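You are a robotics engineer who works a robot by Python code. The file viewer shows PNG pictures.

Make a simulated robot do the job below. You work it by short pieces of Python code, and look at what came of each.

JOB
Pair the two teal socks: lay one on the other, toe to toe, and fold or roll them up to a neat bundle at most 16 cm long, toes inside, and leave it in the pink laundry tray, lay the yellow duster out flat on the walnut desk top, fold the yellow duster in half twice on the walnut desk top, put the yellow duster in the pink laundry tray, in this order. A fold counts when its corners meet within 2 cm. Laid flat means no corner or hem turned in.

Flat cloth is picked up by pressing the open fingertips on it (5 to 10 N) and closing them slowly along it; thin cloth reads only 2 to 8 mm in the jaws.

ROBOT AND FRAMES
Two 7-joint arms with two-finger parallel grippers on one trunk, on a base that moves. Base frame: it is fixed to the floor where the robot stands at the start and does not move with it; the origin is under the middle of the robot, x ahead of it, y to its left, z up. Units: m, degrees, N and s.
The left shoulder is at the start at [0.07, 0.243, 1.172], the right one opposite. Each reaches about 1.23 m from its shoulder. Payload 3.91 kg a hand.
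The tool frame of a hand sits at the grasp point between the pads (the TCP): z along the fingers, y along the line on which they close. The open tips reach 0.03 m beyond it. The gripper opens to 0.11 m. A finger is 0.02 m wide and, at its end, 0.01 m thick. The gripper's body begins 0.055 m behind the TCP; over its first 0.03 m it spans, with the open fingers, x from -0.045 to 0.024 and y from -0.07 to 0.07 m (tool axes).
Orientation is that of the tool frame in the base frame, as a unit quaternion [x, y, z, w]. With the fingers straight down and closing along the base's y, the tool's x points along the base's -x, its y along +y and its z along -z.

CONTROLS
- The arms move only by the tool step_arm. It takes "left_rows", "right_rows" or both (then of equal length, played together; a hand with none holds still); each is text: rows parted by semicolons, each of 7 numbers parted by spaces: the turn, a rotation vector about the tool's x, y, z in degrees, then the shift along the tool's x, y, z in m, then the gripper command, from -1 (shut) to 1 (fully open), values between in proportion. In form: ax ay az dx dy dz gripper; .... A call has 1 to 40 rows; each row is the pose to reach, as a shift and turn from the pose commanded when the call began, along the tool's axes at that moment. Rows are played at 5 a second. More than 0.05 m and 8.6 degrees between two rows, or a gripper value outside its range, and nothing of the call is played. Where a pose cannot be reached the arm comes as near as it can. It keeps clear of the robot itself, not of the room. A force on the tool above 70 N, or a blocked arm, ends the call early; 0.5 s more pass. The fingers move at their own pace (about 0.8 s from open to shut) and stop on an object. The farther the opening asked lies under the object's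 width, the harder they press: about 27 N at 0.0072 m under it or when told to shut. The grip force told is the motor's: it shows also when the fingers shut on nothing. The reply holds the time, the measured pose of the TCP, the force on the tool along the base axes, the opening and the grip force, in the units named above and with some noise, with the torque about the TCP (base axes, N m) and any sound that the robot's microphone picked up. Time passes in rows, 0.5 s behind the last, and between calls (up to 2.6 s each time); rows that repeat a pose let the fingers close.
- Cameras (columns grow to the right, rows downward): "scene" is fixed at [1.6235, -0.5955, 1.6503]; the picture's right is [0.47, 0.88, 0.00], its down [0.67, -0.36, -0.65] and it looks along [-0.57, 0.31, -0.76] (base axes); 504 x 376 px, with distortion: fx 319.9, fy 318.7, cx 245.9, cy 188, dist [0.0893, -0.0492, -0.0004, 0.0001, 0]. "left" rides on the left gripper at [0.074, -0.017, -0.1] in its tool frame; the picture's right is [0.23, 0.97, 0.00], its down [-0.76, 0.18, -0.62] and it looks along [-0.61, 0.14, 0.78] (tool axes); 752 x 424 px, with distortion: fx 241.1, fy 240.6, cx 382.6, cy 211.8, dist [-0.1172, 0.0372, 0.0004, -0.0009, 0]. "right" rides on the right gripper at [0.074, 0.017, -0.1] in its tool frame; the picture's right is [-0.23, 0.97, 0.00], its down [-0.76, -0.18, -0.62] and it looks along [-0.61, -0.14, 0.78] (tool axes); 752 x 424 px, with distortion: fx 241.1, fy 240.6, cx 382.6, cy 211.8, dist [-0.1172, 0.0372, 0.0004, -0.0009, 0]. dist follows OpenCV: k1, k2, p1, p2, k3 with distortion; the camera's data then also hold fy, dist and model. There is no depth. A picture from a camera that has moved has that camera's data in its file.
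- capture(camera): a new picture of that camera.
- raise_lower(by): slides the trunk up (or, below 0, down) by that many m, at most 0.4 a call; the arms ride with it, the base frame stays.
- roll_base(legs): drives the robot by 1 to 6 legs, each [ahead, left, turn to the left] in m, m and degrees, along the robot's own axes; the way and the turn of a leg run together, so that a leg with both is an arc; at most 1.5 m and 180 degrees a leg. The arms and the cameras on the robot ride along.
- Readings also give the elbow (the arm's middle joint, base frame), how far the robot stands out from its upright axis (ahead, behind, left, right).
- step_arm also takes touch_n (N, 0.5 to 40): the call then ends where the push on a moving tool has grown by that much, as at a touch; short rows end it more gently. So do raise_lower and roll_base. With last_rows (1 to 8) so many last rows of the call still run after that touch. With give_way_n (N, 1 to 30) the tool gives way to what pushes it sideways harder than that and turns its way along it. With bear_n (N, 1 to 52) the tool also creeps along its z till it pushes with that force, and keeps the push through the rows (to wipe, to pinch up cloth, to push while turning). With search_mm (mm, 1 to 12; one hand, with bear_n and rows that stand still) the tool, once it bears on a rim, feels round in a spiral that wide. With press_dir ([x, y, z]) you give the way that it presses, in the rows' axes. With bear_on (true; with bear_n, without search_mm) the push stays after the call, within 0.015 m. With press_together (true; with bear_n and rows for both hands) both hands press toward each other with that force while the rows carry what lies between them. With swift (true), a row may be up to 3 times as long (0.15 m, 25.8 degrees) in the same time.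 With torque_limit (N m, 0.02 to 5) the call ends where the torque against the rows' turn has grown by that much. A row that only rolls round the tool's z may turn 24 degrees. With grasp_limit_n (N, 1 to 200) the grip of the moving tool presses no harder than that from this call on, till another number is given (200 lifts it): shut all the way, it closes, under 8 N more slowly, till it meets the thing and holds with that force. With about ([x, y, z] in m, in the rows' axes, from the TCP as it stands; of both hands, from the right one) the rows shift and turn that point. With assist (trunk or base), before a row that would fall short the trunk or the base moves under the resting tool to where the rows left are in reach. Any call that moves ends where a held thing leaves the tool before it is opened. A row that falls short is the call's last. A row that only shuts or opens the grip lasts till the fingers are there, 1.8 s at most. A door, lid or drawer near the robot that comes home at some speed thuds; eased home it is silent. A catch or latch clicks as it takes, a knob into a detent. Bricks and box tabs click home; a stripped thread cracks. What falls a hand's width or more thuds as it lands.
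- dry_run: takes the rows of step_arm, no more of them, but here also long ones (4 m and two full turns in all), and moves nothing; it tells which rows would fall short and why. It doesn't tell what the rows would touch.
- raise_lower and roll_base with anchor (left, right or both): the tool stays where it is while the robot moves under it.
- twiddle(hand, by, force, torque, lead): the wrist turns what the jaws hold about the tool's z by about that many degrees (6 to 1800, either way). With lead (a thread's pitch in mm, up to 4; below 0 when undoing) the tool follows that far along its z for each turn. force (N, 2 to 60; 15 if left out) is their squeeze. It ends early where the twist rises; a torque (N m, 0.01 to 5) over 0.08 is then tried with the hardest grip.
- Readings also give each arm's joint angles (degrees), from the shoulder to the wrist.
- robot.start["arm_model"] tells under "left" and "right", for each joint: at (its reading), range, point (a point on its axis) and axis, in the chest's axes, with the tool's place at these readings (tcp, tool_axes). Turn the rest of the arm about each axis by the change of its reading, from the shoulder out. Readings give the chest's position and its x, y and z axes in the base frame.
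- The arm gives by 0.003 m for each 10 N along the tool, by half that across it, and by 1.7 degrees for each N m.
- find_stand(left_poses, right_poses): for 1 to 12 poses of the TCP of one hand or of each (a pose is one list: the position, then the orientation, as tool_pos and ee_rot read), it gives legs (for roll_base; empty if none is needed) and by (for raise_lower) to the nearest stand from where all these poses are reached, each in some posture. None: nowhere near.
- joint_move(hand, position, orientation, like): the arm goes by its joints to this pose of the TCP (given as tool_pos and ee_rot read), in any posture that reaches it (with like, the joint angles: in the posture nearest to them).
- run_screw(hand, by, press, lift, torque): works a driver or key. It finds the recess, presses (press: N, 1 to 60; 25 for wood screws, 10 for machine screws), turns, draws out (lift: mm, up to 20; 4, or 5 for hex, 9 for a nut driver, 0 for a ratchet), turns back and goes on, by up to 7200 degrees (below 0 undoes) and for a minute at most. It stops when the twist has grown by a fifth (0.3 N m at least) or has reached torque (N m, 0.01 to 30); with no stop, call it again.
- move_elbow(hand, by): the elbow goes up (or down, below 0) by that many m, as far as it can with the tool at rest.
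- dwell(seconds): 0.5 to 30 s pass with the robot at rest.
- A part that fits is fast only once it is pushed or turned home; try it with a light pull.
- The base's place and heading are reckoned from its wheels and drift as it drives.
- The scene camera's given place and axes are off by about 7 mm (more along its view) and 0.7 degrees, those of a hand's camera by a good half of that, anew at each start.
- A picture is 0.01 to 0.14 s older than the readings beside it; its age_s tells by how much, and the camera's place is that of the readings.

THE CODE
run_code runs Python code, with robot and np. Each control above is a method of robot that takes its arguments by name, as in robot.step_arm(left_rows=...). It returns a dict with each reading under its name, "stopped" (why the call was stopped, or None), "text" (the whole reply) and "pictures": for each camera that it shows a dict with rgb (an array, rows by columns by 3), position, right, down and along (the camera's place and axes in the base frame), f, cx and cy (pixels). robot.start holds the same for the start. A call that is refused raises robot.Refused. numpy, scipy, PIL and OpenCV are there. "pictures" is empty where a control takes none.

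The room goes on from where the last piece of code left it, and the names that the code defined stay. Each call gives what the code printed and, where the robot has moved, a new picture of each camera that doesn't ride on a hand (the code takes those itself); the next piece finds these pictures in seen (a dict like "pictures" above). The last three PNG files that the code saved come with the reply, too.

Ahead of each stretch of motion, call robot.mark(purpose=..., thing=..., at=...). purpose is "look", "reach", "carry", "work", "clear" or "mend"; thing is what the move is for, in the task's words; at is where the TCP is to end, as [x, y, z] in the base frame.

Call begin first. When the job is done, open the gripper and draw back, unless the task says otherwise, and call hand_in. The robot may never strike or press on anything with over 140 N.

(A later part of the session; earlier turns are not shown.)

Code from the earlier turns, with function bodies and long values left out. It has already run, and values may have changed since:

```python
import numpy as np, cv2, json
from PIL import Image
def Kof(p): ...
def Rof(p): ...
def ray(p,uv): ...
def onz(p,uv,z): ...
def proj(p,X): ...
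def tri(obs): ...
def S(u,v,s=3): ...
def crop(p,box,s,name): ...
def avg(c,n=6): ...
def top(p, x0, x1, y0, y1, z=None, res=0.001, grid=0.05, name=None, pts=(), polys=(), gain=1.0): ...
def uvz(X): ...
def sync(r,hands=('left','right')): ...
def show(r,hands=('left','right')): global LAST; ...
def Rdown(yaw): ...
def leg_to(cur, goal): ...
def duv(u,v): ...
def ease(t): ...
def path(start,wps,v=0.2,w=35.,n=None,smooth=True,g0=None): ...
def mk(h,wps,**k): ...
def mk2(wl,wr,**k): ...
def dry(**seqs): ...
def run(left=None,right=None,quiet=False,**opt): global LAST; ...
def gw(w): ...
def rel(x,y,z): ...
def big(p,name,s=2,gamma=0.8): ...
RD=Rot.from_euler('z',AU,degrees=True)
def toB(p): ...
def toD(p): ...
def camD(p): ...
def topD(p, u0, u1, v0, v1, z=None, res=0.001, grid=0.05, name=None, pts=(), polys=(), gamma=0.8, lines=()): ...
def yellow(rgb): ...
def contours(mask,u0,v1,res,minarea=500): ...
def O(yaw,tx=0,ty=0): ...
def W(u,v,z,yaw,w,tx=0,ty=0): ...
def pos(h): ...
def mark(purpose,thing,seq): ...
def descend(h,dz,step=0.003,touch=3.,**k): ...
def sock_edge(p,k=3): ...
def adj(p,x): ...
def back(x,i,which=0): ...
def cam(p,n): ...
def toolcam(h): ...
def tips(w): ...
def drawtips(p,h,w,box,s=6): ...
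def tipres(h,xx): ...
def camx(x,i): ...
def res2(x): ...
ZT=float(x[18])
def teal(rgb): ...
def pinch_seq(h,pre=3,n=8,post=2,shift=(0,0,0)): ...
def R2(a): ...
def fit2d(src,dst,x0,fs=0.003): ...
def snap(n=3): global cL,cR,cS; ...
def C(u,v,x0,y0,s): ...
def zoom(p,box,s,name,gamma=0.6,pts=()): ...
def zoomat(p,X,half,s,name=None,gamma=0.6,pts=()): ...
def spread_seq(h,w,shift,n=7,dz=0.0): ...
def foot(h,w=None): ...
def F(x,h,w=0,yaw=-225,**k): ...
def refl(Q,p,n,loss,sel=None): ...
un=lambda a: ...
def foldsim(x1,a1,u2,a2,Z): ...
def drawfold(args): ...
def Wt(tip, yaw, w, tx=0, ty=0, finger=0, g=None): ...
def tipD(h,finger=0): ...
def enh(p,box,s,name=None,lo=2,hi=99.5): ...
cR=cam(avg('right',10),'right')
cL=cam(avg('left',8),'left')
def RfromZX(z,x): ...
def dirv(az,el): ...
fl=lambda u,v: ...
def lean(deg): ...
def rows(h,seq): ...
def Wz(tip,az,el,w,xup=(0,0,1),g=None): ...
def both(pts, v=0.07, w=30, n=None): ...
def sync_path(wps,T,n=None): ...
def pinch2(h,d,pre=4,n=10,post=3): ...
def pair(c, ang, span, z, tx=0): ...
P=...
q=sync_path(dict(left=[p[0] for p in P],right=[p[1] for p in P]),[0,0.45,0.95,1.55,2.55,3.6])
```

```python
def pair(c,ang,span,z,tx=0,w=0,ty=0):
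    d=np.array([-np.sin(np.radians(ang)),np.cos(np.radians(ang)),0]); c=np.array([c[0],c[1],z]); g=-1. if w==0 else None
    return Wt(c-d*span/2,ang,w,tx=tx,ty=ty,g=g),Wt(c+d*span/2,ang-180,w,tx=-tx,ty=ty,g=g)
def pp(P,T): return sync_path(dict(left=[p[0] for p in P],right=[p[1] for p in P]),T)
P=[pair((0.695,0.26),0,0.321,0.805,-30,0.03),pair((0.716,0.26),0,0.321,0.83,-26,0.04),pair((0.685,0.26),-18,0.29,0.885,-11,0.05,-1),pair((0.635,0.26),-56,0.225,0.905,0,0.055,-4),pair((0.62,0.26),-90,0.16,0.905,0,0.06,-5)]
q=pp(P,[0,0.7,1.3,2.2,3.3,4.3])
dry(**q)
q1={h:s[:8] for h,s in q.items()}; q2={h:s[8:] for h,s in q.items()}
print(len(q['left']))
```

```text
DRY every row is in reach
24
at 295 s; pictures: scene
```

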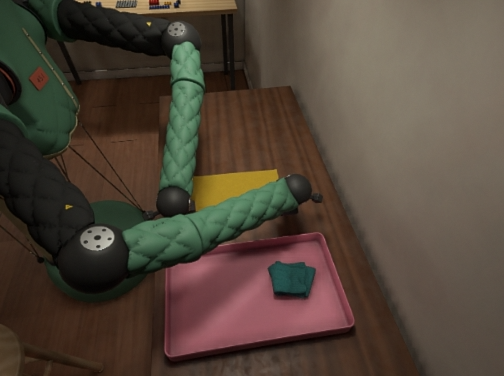

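```python
P=[pair((0.695,0.26),0,0.321,0.805,-30,0.03),pair((0.716,0.26),0,0.321,0.828,-26,0.04),pair((0.708,0.26),-4,0.315,0.865,-18,0.048)]
q=pp(P,[0,0.7,1.3,1.8])
robot.mark(purpose='clear',thing='yellow duster',at=list(q['right'][-1][0]))
r=run(**q)
snap(4)
big(cL,'L.png',2); big(cR,'R.png',2)
```

```text
t 298.7 stopped: None | base [0.4954, -0.8486, 71.3]
  left [1.0062, -0.4731, 0.8895] F [-0.3, 0.3, 1.0] w 0.0475 g 0.1 q [95.0, -15.9, -105.9, 88.9, 97.7, -90.3, 98.9] elb [0.6253, -0.279, 1.2252]
  right [1.1324, -0.1878, 0.888] F [-0.2, 1.3, -0.7] w 0.048 g 0.1 q [93.1, 57.4, -105.8, 91.4, -73.6, 66.2, 33.2] elb [1.2643, -0.6935, 1.1947]
   ["left joints allow a turn about the tool's z of: [270.0, -80.0]", "right joints allow a turn about the tool's z of: [140.0, -200.0]"]
at 299 s; pictures: scene, L.png, R.png
```

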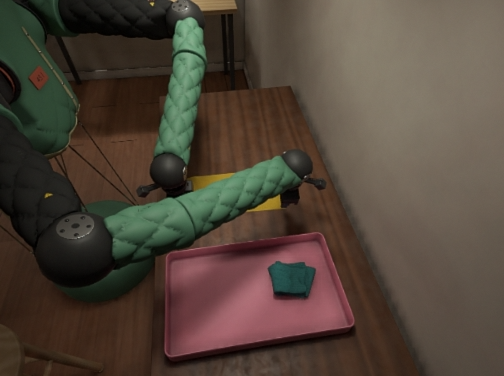

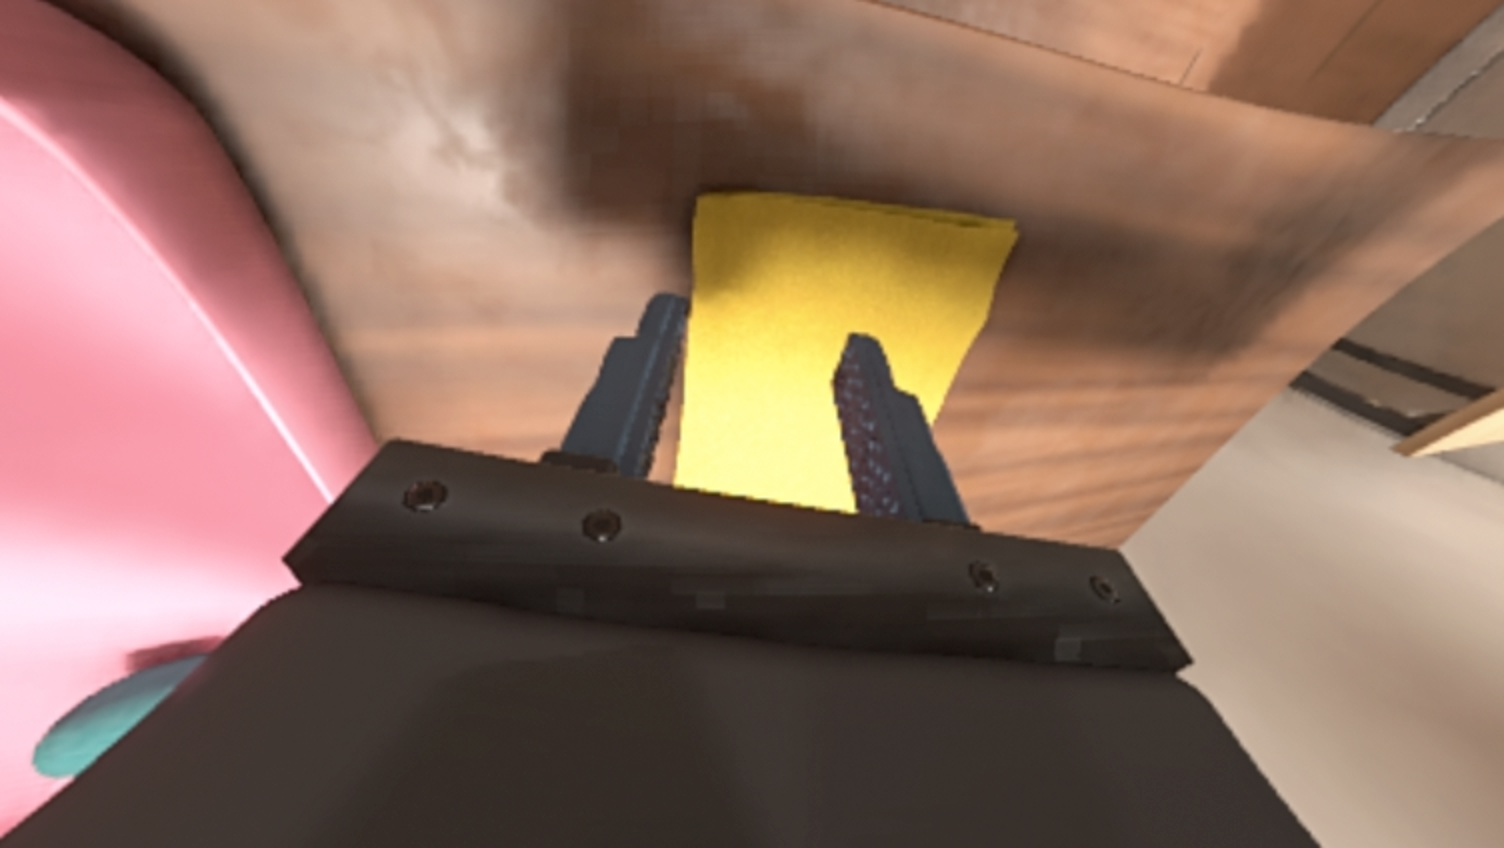

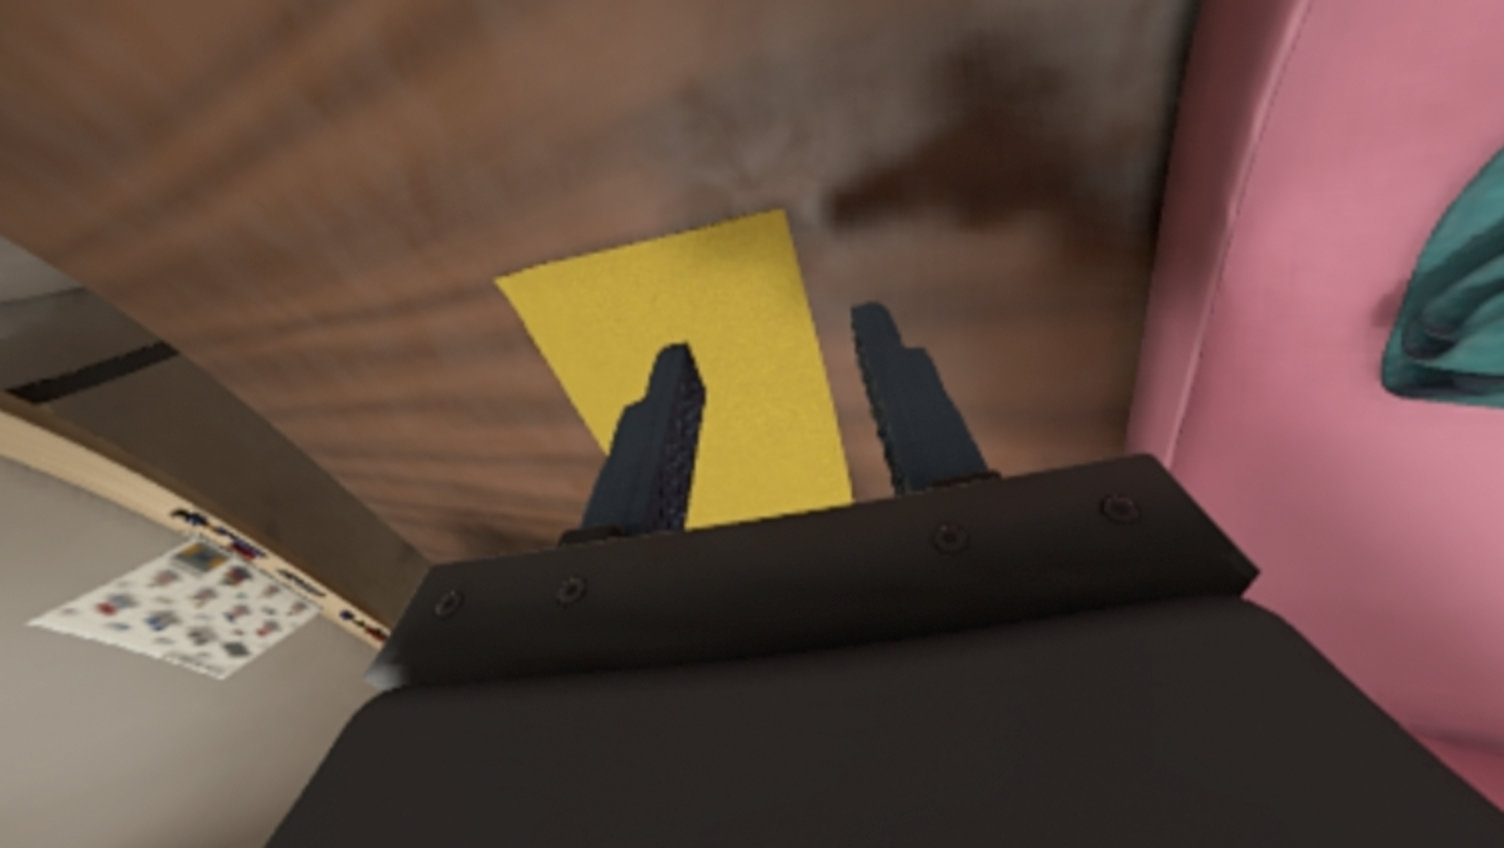

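```python
f1L,f1R=cL,cR
P=[pair((0.68,0.26),-22,0.285,0.89,-9,0.052,-1),pair((0.635,0.26),-58,0.22,0.905,0,0.057,-4),pair((0.62,0.26),-90,0.16,0.90,0,0.06,-5)]
q=pp(P,[0,0.6,1.5,2.4])
dry(**q)
robot.mark(purpose='reach',thing='yellow duster',at=list(q['right'][-1][0]))
r=run(**q)
snap(6)
z2=ZT+0.003
topD(cL,0.46,0.78,0.04,0.48,z=z2,res=0.0004,name='L.png',gamma=1.2,grid=0.02)
topD(cR,0.46,0.78,0.04,0.48,z=z2,res=0.0004,name='R.png',gamma=0.9,grid=0.02)
zoom(cS,(140,90,320,240),5,'S.png',0.7)
print(tipD('left'),tipD('right'),cL['position'],cR['position'])
```

```text
DRY every row is in reach
t 302.4 stopped: None | base [0.4954, -0.8486, 71.3]
  left [0.8982, -0.2713, 0.9259] F [0.3, 1.0, 0.6] w 0.06 g 0.2 q [93.3, 11.6, -100.5, 99.6, 91.4, -74.6, -2.3] elb [0.3939, -0.1721, 1.2101]
  right [1.0537, -0.3234, 0.9324] F [0.4, 0.1, 0.4] w 0.0601 g 0.0 q [104.7, 65.3, -114.2, 116.6, -86.6, 73.6, 139.6] elb [1.2856, -0.776, 1.2375]
   ["left joints allow a turn about the tool's z of: [160.0, -170.0]", "right joints allow a turn about the tool's z of: [30.0, -310.0]"]
[0.53890877 0.25869286 0.89600969] [0.6977585  0.26070638 0.90251074] [0.45718166 0.24196474 1.01864305] [0.78456088 0.24540708 1.02538375]
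at 302 s; pictures: scene, L.png, R.png, S.png
```

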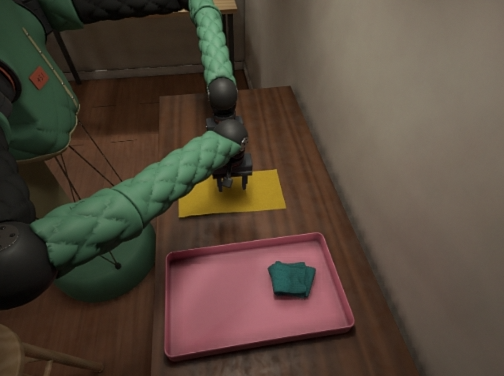

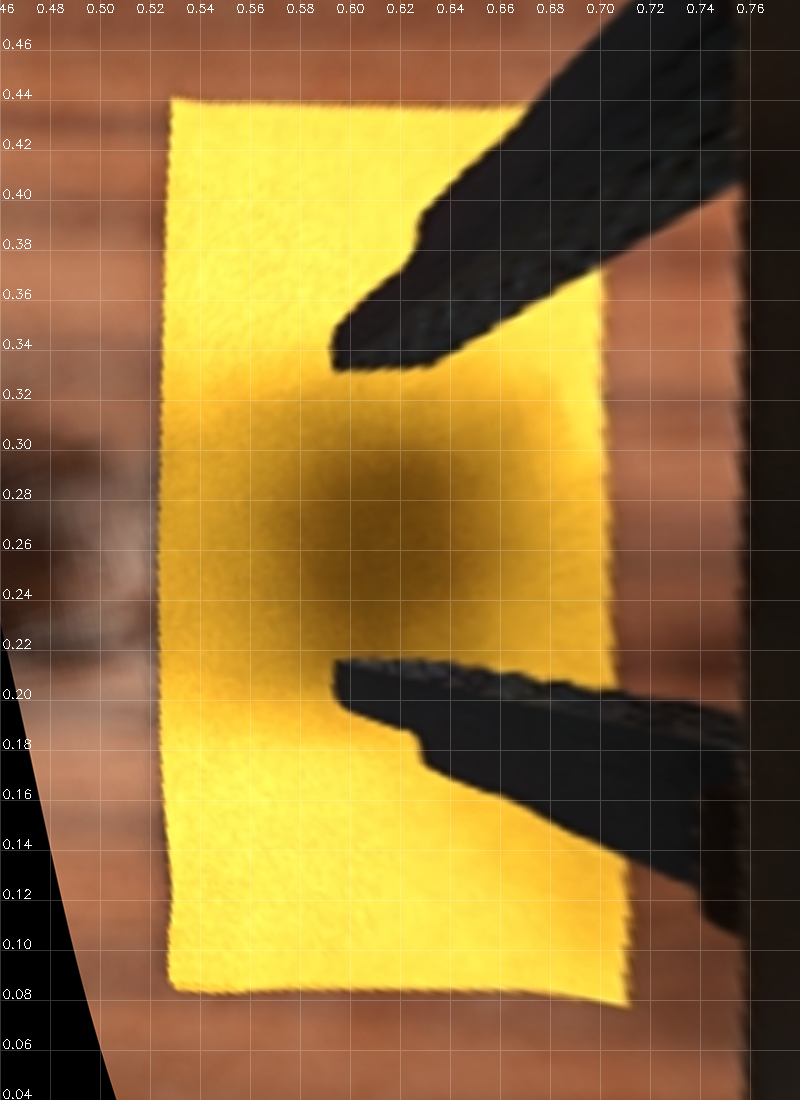

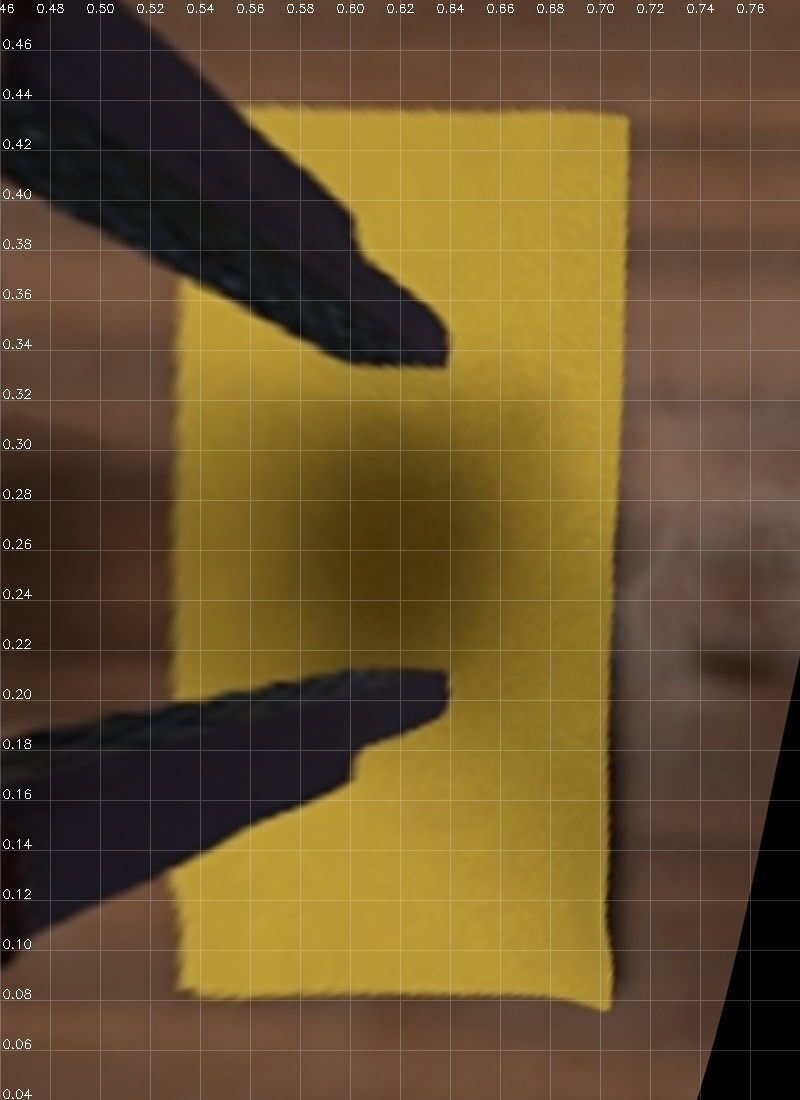

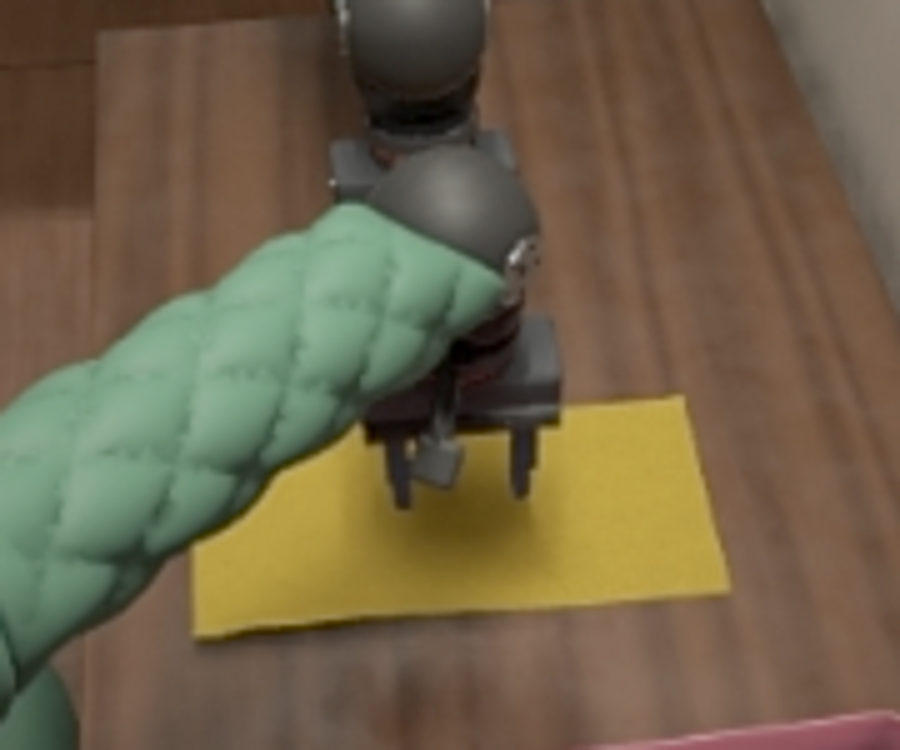

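```python
q=sync_path(dict(left=[Wt([0.55,0.2612,0.791],-90,0.06,ty=-3)],right=[Wt([0.685,0.259,0.792],-270,0.06,ty=-3)]),[0,1.5])
dry(**q)
robot.mark(purpose='reach',thing='yellow duster',at=list(q['right'][-1][0]))
r=run(**q)
snap(6)
print(tipD('left'),tipD('right'))
topD(cL,0.48,0.66,0.06,0.46,z=z2,res=0.0004,name='L.png',gamma=1.0,grid=0.02,polys=foot('left'))
topD(cR,0.58,0.76,0.06,0.46,z=z2,res=0.0004,name='R.png',gamma=0.8,grid=0.02,polys=foot('right'))
Image.fromarray(np.hstack([np.array(Image.open('L.png')),np.array(Image.open('R.png'))])).save('T.png')
```

```text
DRY every row is in reach
t 304.8 stopped: None | base [0.4954, -0.8486, 71.3]
  left [0.9104, -0.2736, 0.8182] F [0.7, 0.3, 0.4] w 0.06 g 0.1 q [87.5, 8.4, -105.7, 95.0, 85.8, -70.8, -2.8] elb [0.4229, -0.179, 1.1545]
  right [1.0395, -0.3186, 0.8234] F [0.3, -0.6, 0.4] w 0.0601 g 0.0 q [96.9, 61.2, -117.7, 114.4, -94.5, 66.3, 143.2] elb [1.2743, -0.7345, 1.2069]
   ["left joints allow a turn about the tool's z of: [160.0, -190.0]", "right joints allow a turn about the tool's z of: [30.0, -310.0]"]
[0.55034001 0.26049272 0.78824917] [0.68364752 0.26042221 0.79344796]
at 305 s; pictures: scene, L.png, R.png, T.png
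```

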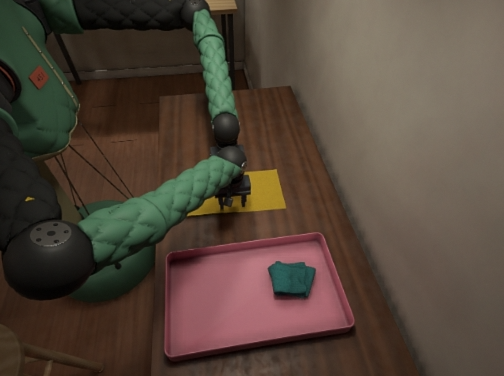

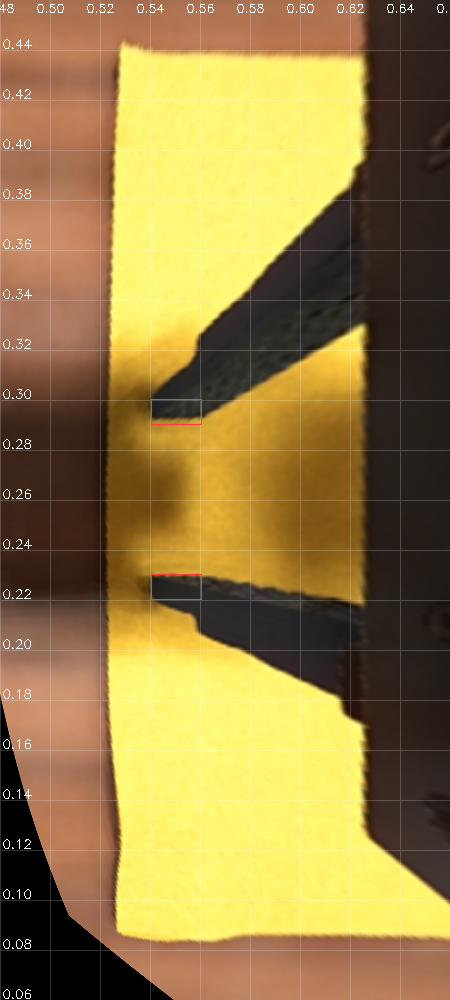

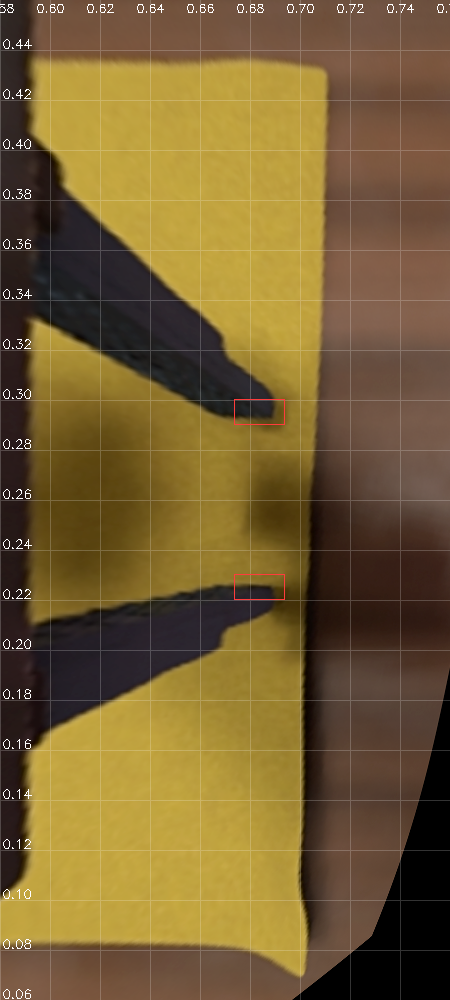

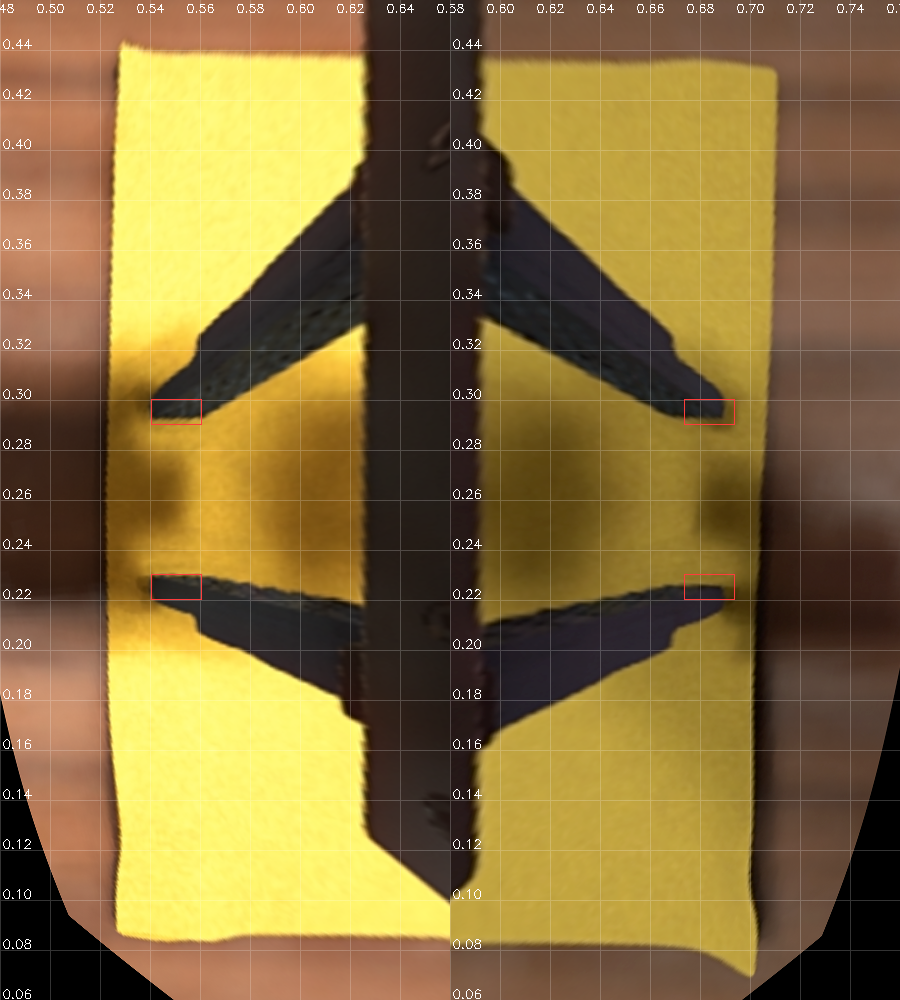

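```python
sl=pinch2('left',[0,0.001,0],post=2); sr=pinch2('right',[0,0,-0.004],post=2)
robot.mark(purpose='reach',thing='yellow duster',at=list(sr[-1][0]-np.array([0,0,0.005])))
r=run(left=sl,right=sr,bear_n=9)
snap(6)
print(tipD('left'),tipD('right'))
def two(name='T.png'):
    topD(cL,0.48,0.66,0.06,0.46,z=z2,res=0.0004,gamma=1.0,grid=0.02,polys=foot('left')); a=topD.im
    topD(cR,0.58,0.76,0.06,0.46,z=z2,res=0.0004,gamma=0.8,grid=0.02,polys=foot('right')); b=topD.im
    Image.fromarray(np.hstack([a,b])).save(name)
two()
zoom(cL,(320,100,440,200),8,'L.png',0.8); zoom(cR,(320,100,440,200),8,'R.png',0.7)
```

```text
t 315.0 stopped: None | base [0.4954, -0.8486, 71.3]
  left [0.9121, -0.2715, 0.8132] F [0.1, -0.3, 11.8] w 0.0024 g 27.1 q [86.8, 8.3, -105.5, 94.3, 85.1, -71.0, -2.9] elb [0.4241, -0.1804, 1.1457]
  right [1.0389, -0.3188, 0.8116] F [2.4, -0.9, 8.0] w 0.0057 g 3.4 q [95.6, 60.8, -117.6, 113.9, -96.0, 65.7, 143.7] elb [1.2763, -0.7264, 1.2012]
   ["left joints allow a turn about the tool's z of: [160.0, -180.0]", "right joints allow a turn about the tool's z of: [30.0, -310.0]"]
[0.55123645 0.26315616 0.78324801] [0.68342112 0.26020153 0.7816339 ]
at 315 s; pictures: scene, T.png, L.png, R.png
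```

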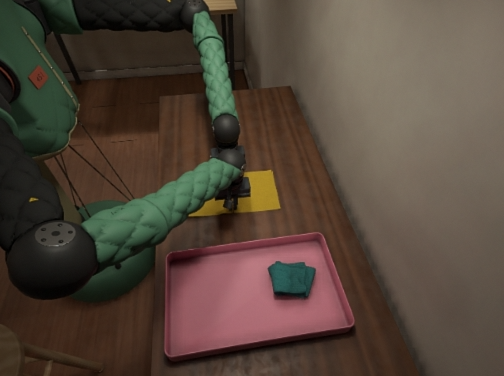

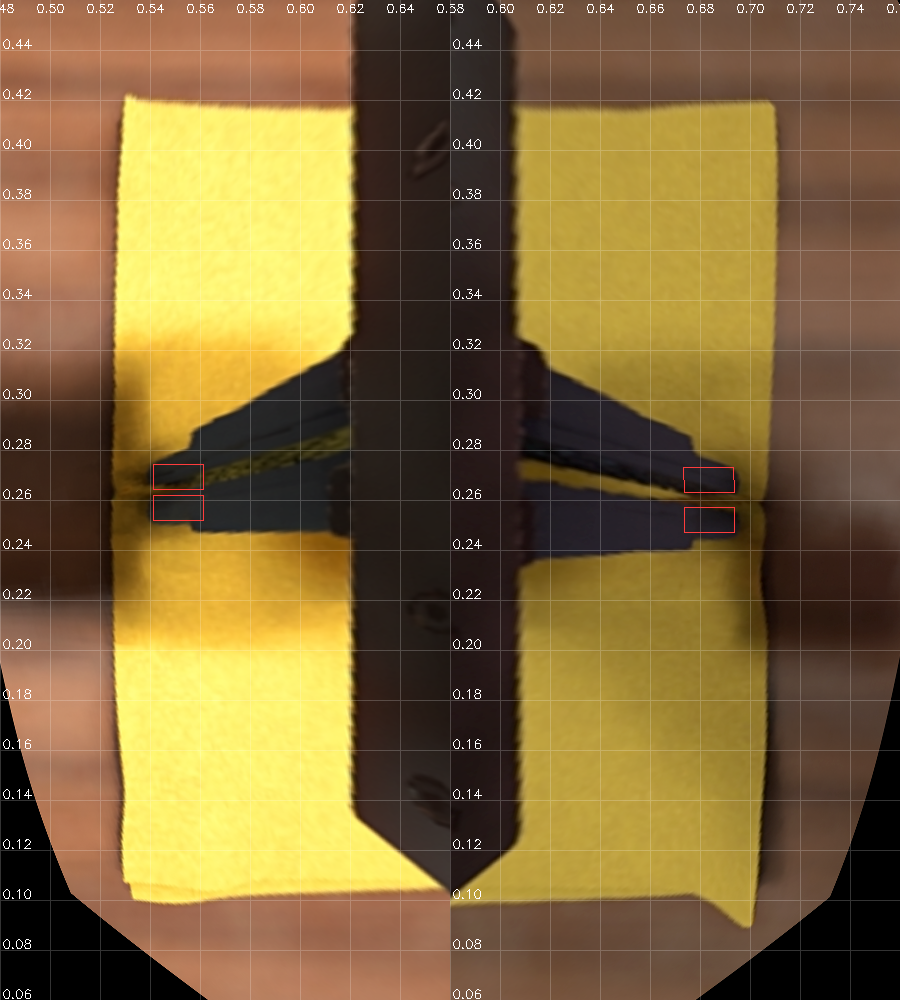

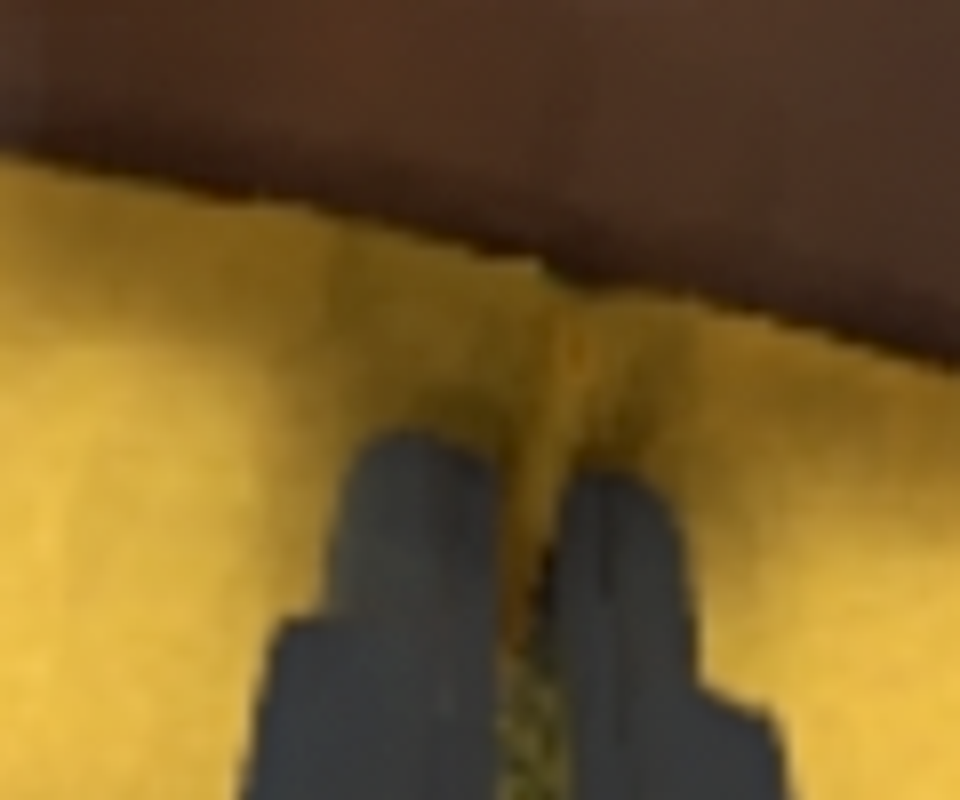

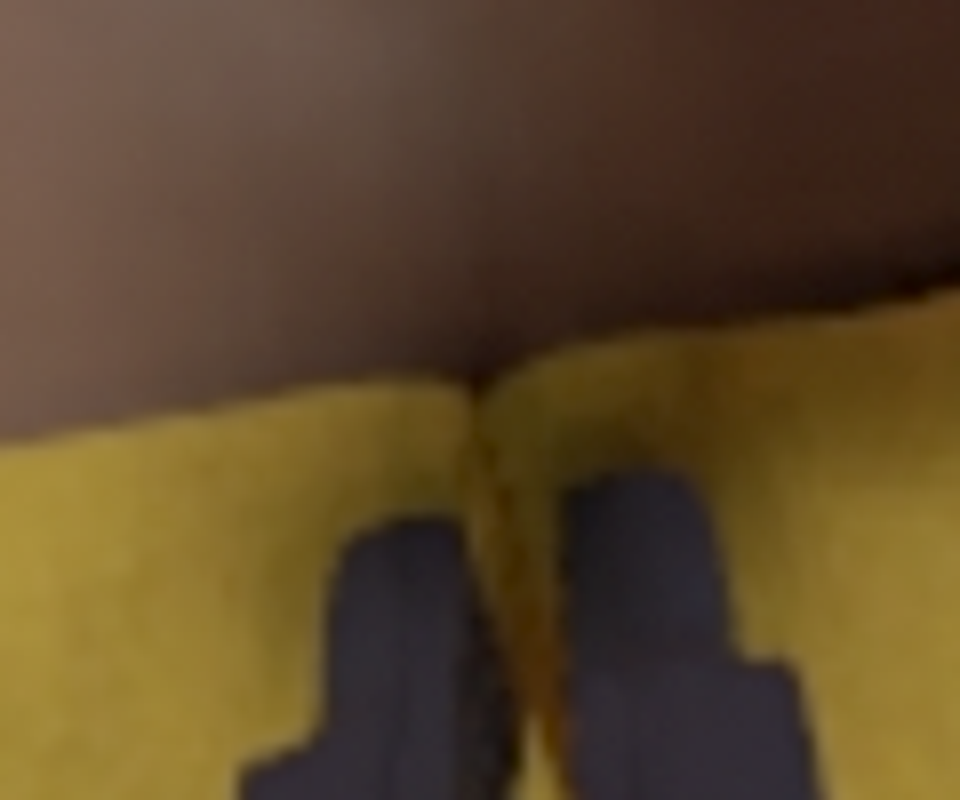

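```python
def row2(v,z,tx=0,w=0,uc=0.6173,span=0.1325,ty=-3):
    return pair((uc,v),-90,span,z,tx,w,ty)
q=pp([row2(0.262,0.83)],[0,1.0])
robot.mark(purpose='work',thing='yellow duster',at=list(q['right'][-1][0]))
r=run(**q)
snap(6)
big(cL,'L.png',2); big(cR,'R.png',2)
print(RD.inv().apply(row2(0.2,0.8,20)[0][1].apply([0,0,-1])),RD.inv().apply(row2(0.2,0.8,20)[1][1].apply([0,0,-1])))
```

```text
t 317.0 stopped: None | base [0.4954, -0.8486, 71.3]
  left [0.9115, -0.2725, 0.8563] F [0.9, -0.2, -0.1] w 0.0024 g 27.3 q [88.9, 9.0, -103.1, 96.1, 87.1, -73.6, -3.0] elb [0.4155, -0.1777, 1.1718]
  right [1.041, -0.3171, 0.8567] F [-1.1, -0.2, 0.3] w 0.0059 g 2.5 q [98.1, 62.1, -115.2, 115.1, -92.7, 69.6, 142.5] elb [1.2766, -0.7403, 1.2131]
   ["left joints allow a turn about the tool's z of: [160.0, -170.0]", "right joints allow a turn about the tool's z of: [30.0, -310.0]"]
[-0.04917971  0.34202014  0.9384048 ] [0.04917971 0.34202014 0.9384048 ]
at 317 s; pictures: scene, L.png, R.png
```

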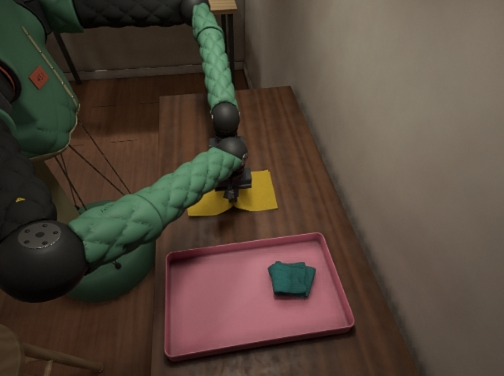

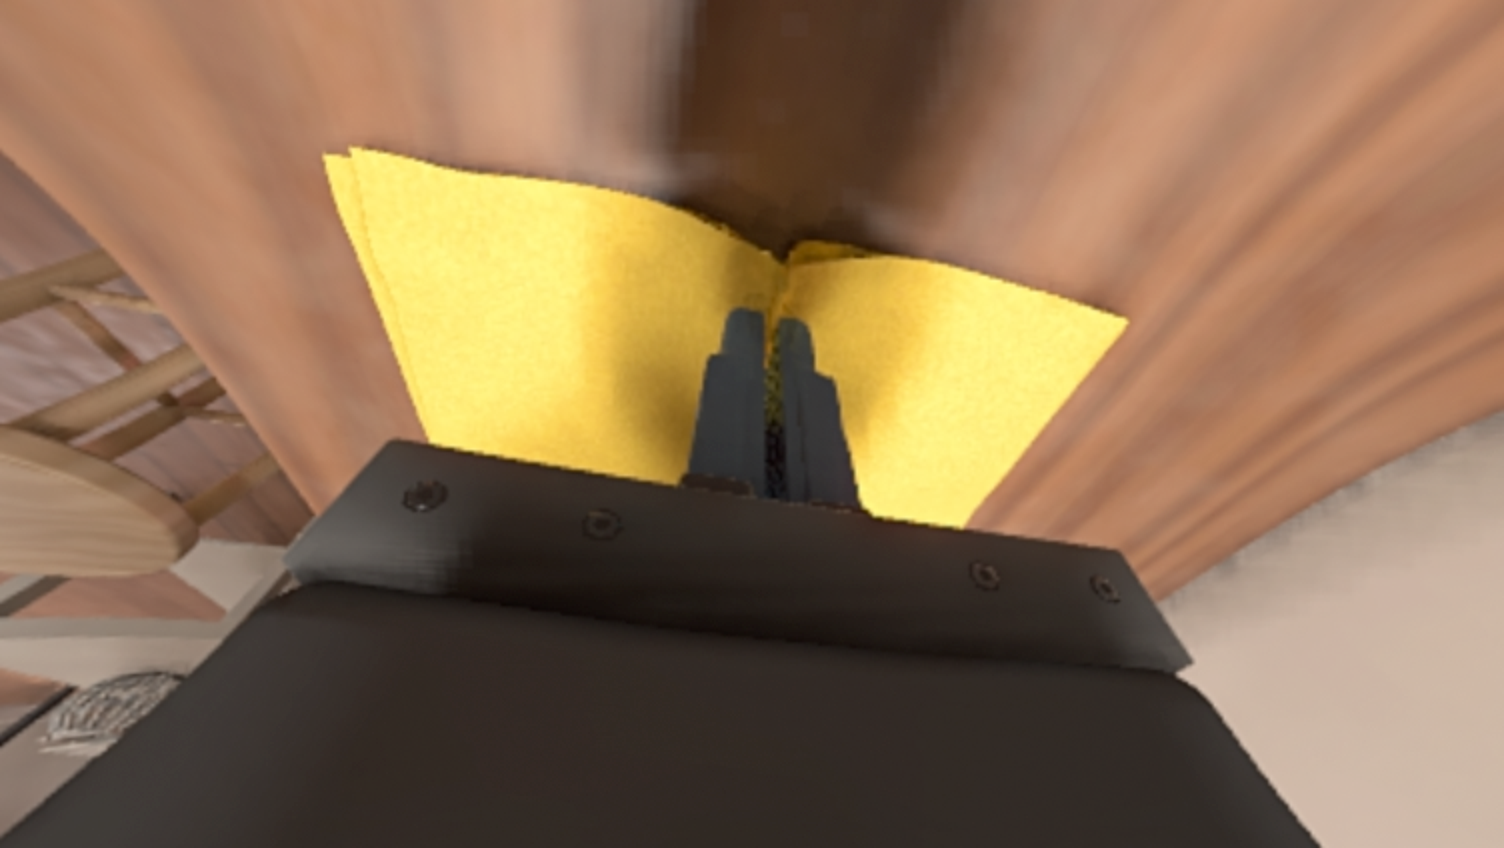

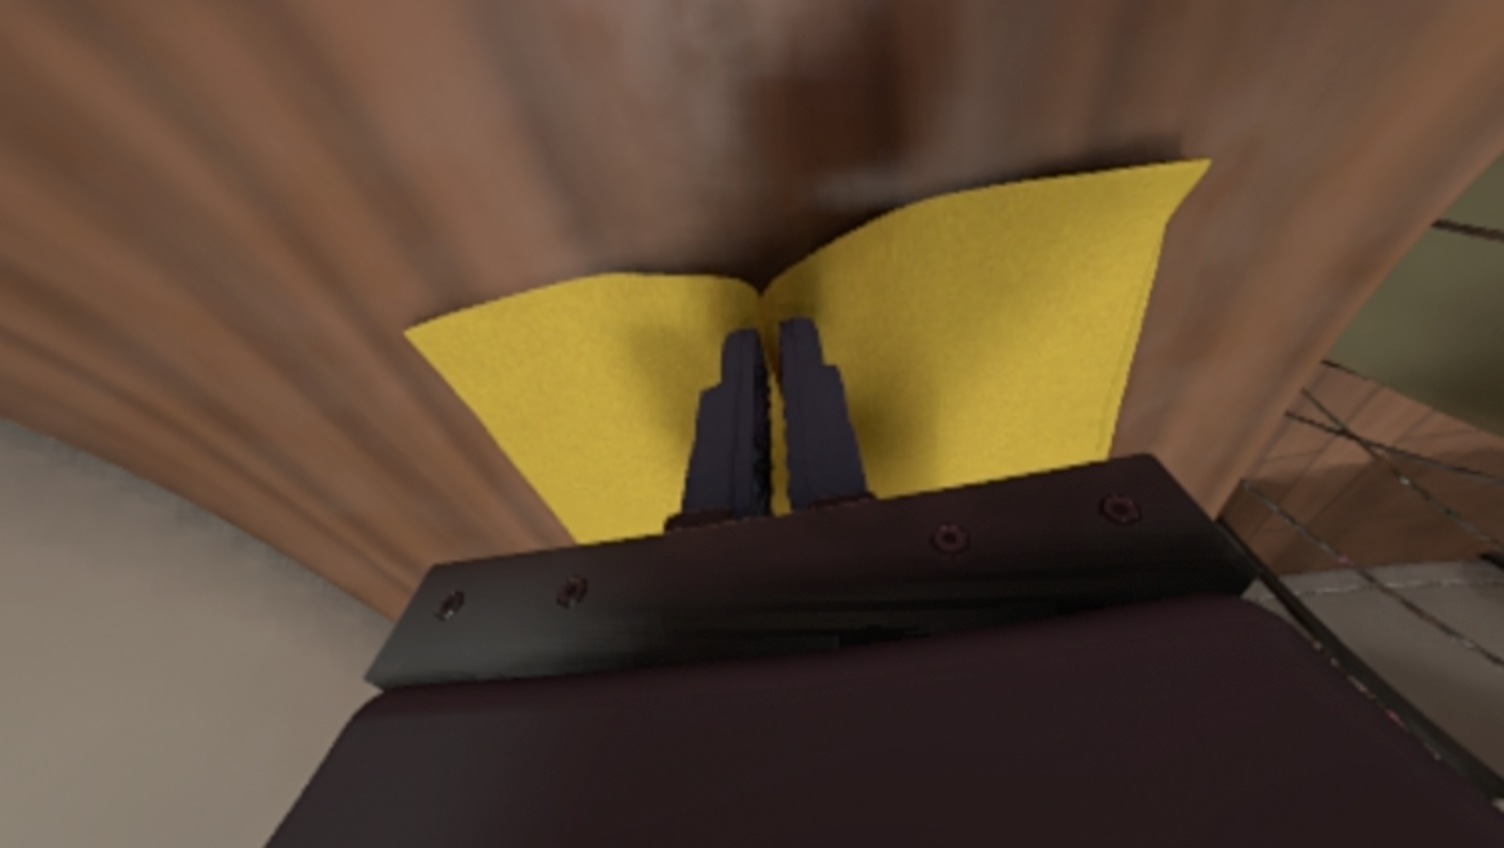

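```python
snap(8)
zoom(cL,(320,90,460,190),8,'L.png',0.8)
topD(cL,0.48,0.66,0.06,0.46,z=z2,res=0.0004,gamma=1.5,grid=0.02,name='T.png')
zoom(cS,(170,150,290,230),9,'S.png',0.7)
print(cL['position'],tipD('left'),tipD('right'))
```

```text
[0.47318409 0.24559795 0.95178928] [0.5508906  0.26192864 0.8263421 ] [0.68465034 0.26222013 0.82674397]
at 317 s; pictures: L.png, T.png, S.png
```

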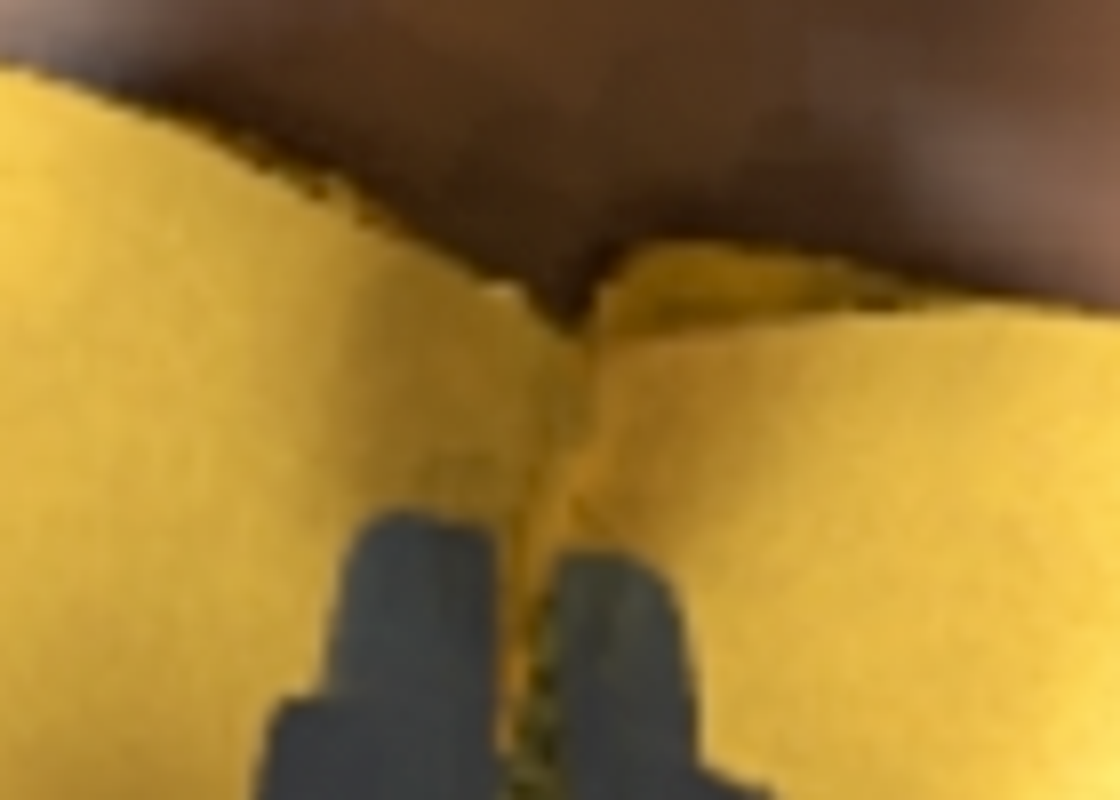

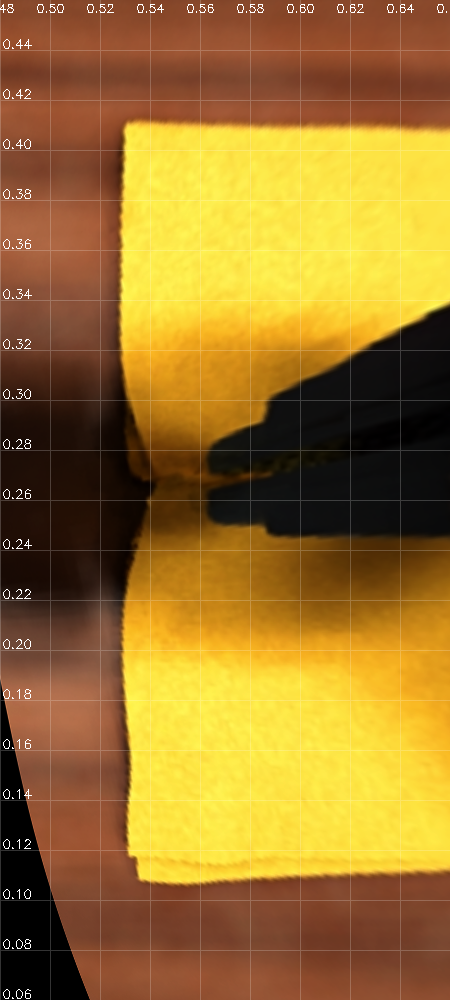

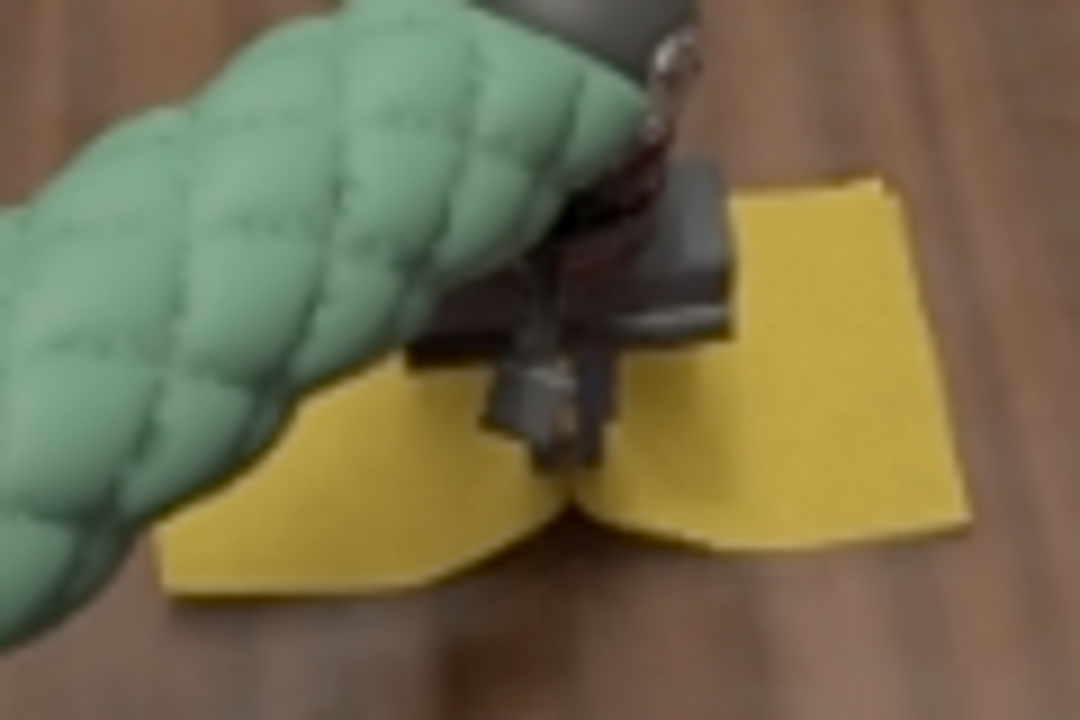

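```python
q=pp([row2(0.30,0.895),row2(0.375,0.958)],[0,1.1,2.3])
dry(**q)
robot.mark(purpose='work',thing='yellow duster',at=list(q['right'][-1][0]))
r=run(**q)
```

```text
DRY every row is in reach
t 320.3 stopped: None | base [0.4954, -0.8487, 71.3]
  left [0.9473, -0.1675, 0.982] F [0.0, -0.4, -0.7] w 0.0024 g 26.5 q [95.4, 7.6, -97.4, 82.8, 96.6, -80.8, -16.1] elb [0.4288, -0.1798, 1.2299]
  right [1.0762, -0.211, 0.9839] F [0.1, 0.2, 0.2] w 0.0059 g 3.1 q [105.3, 55.2, -110.5, 101.6, -81.1, 78.5, 134.1] elb [1.255, -0.6865, 1.2598]
   ["left joints allow a turn about the tool's z of: [150.0, -190.0]", "right joints allow a turn about the tool's z of: [40.0, -300.0]"]
at 320 s; pictures: scene
```

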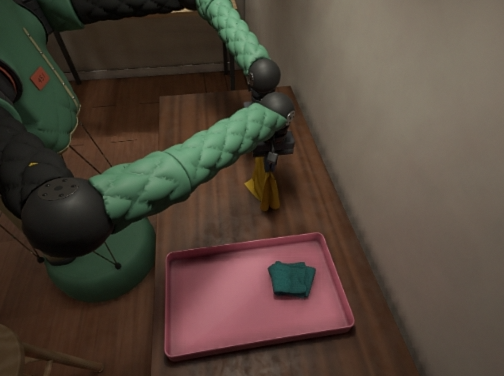

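```python
snap(6)
zoom(cL,(290,60,470,220),5,'L.png',0.8); zoom(cR,(290,60,470,220),5,'R.png',0.7)
zoom(cS,(200,110,320,220),8,'S.png',0.7)
print(tipD('left'),tipD('right'))
```

```text
[0.55021869 0.3728619  0.9520421 ] [0.68306051 0.37393619 0.95394379]
at 321 s; pictures: L.png, R.png, S.png
```

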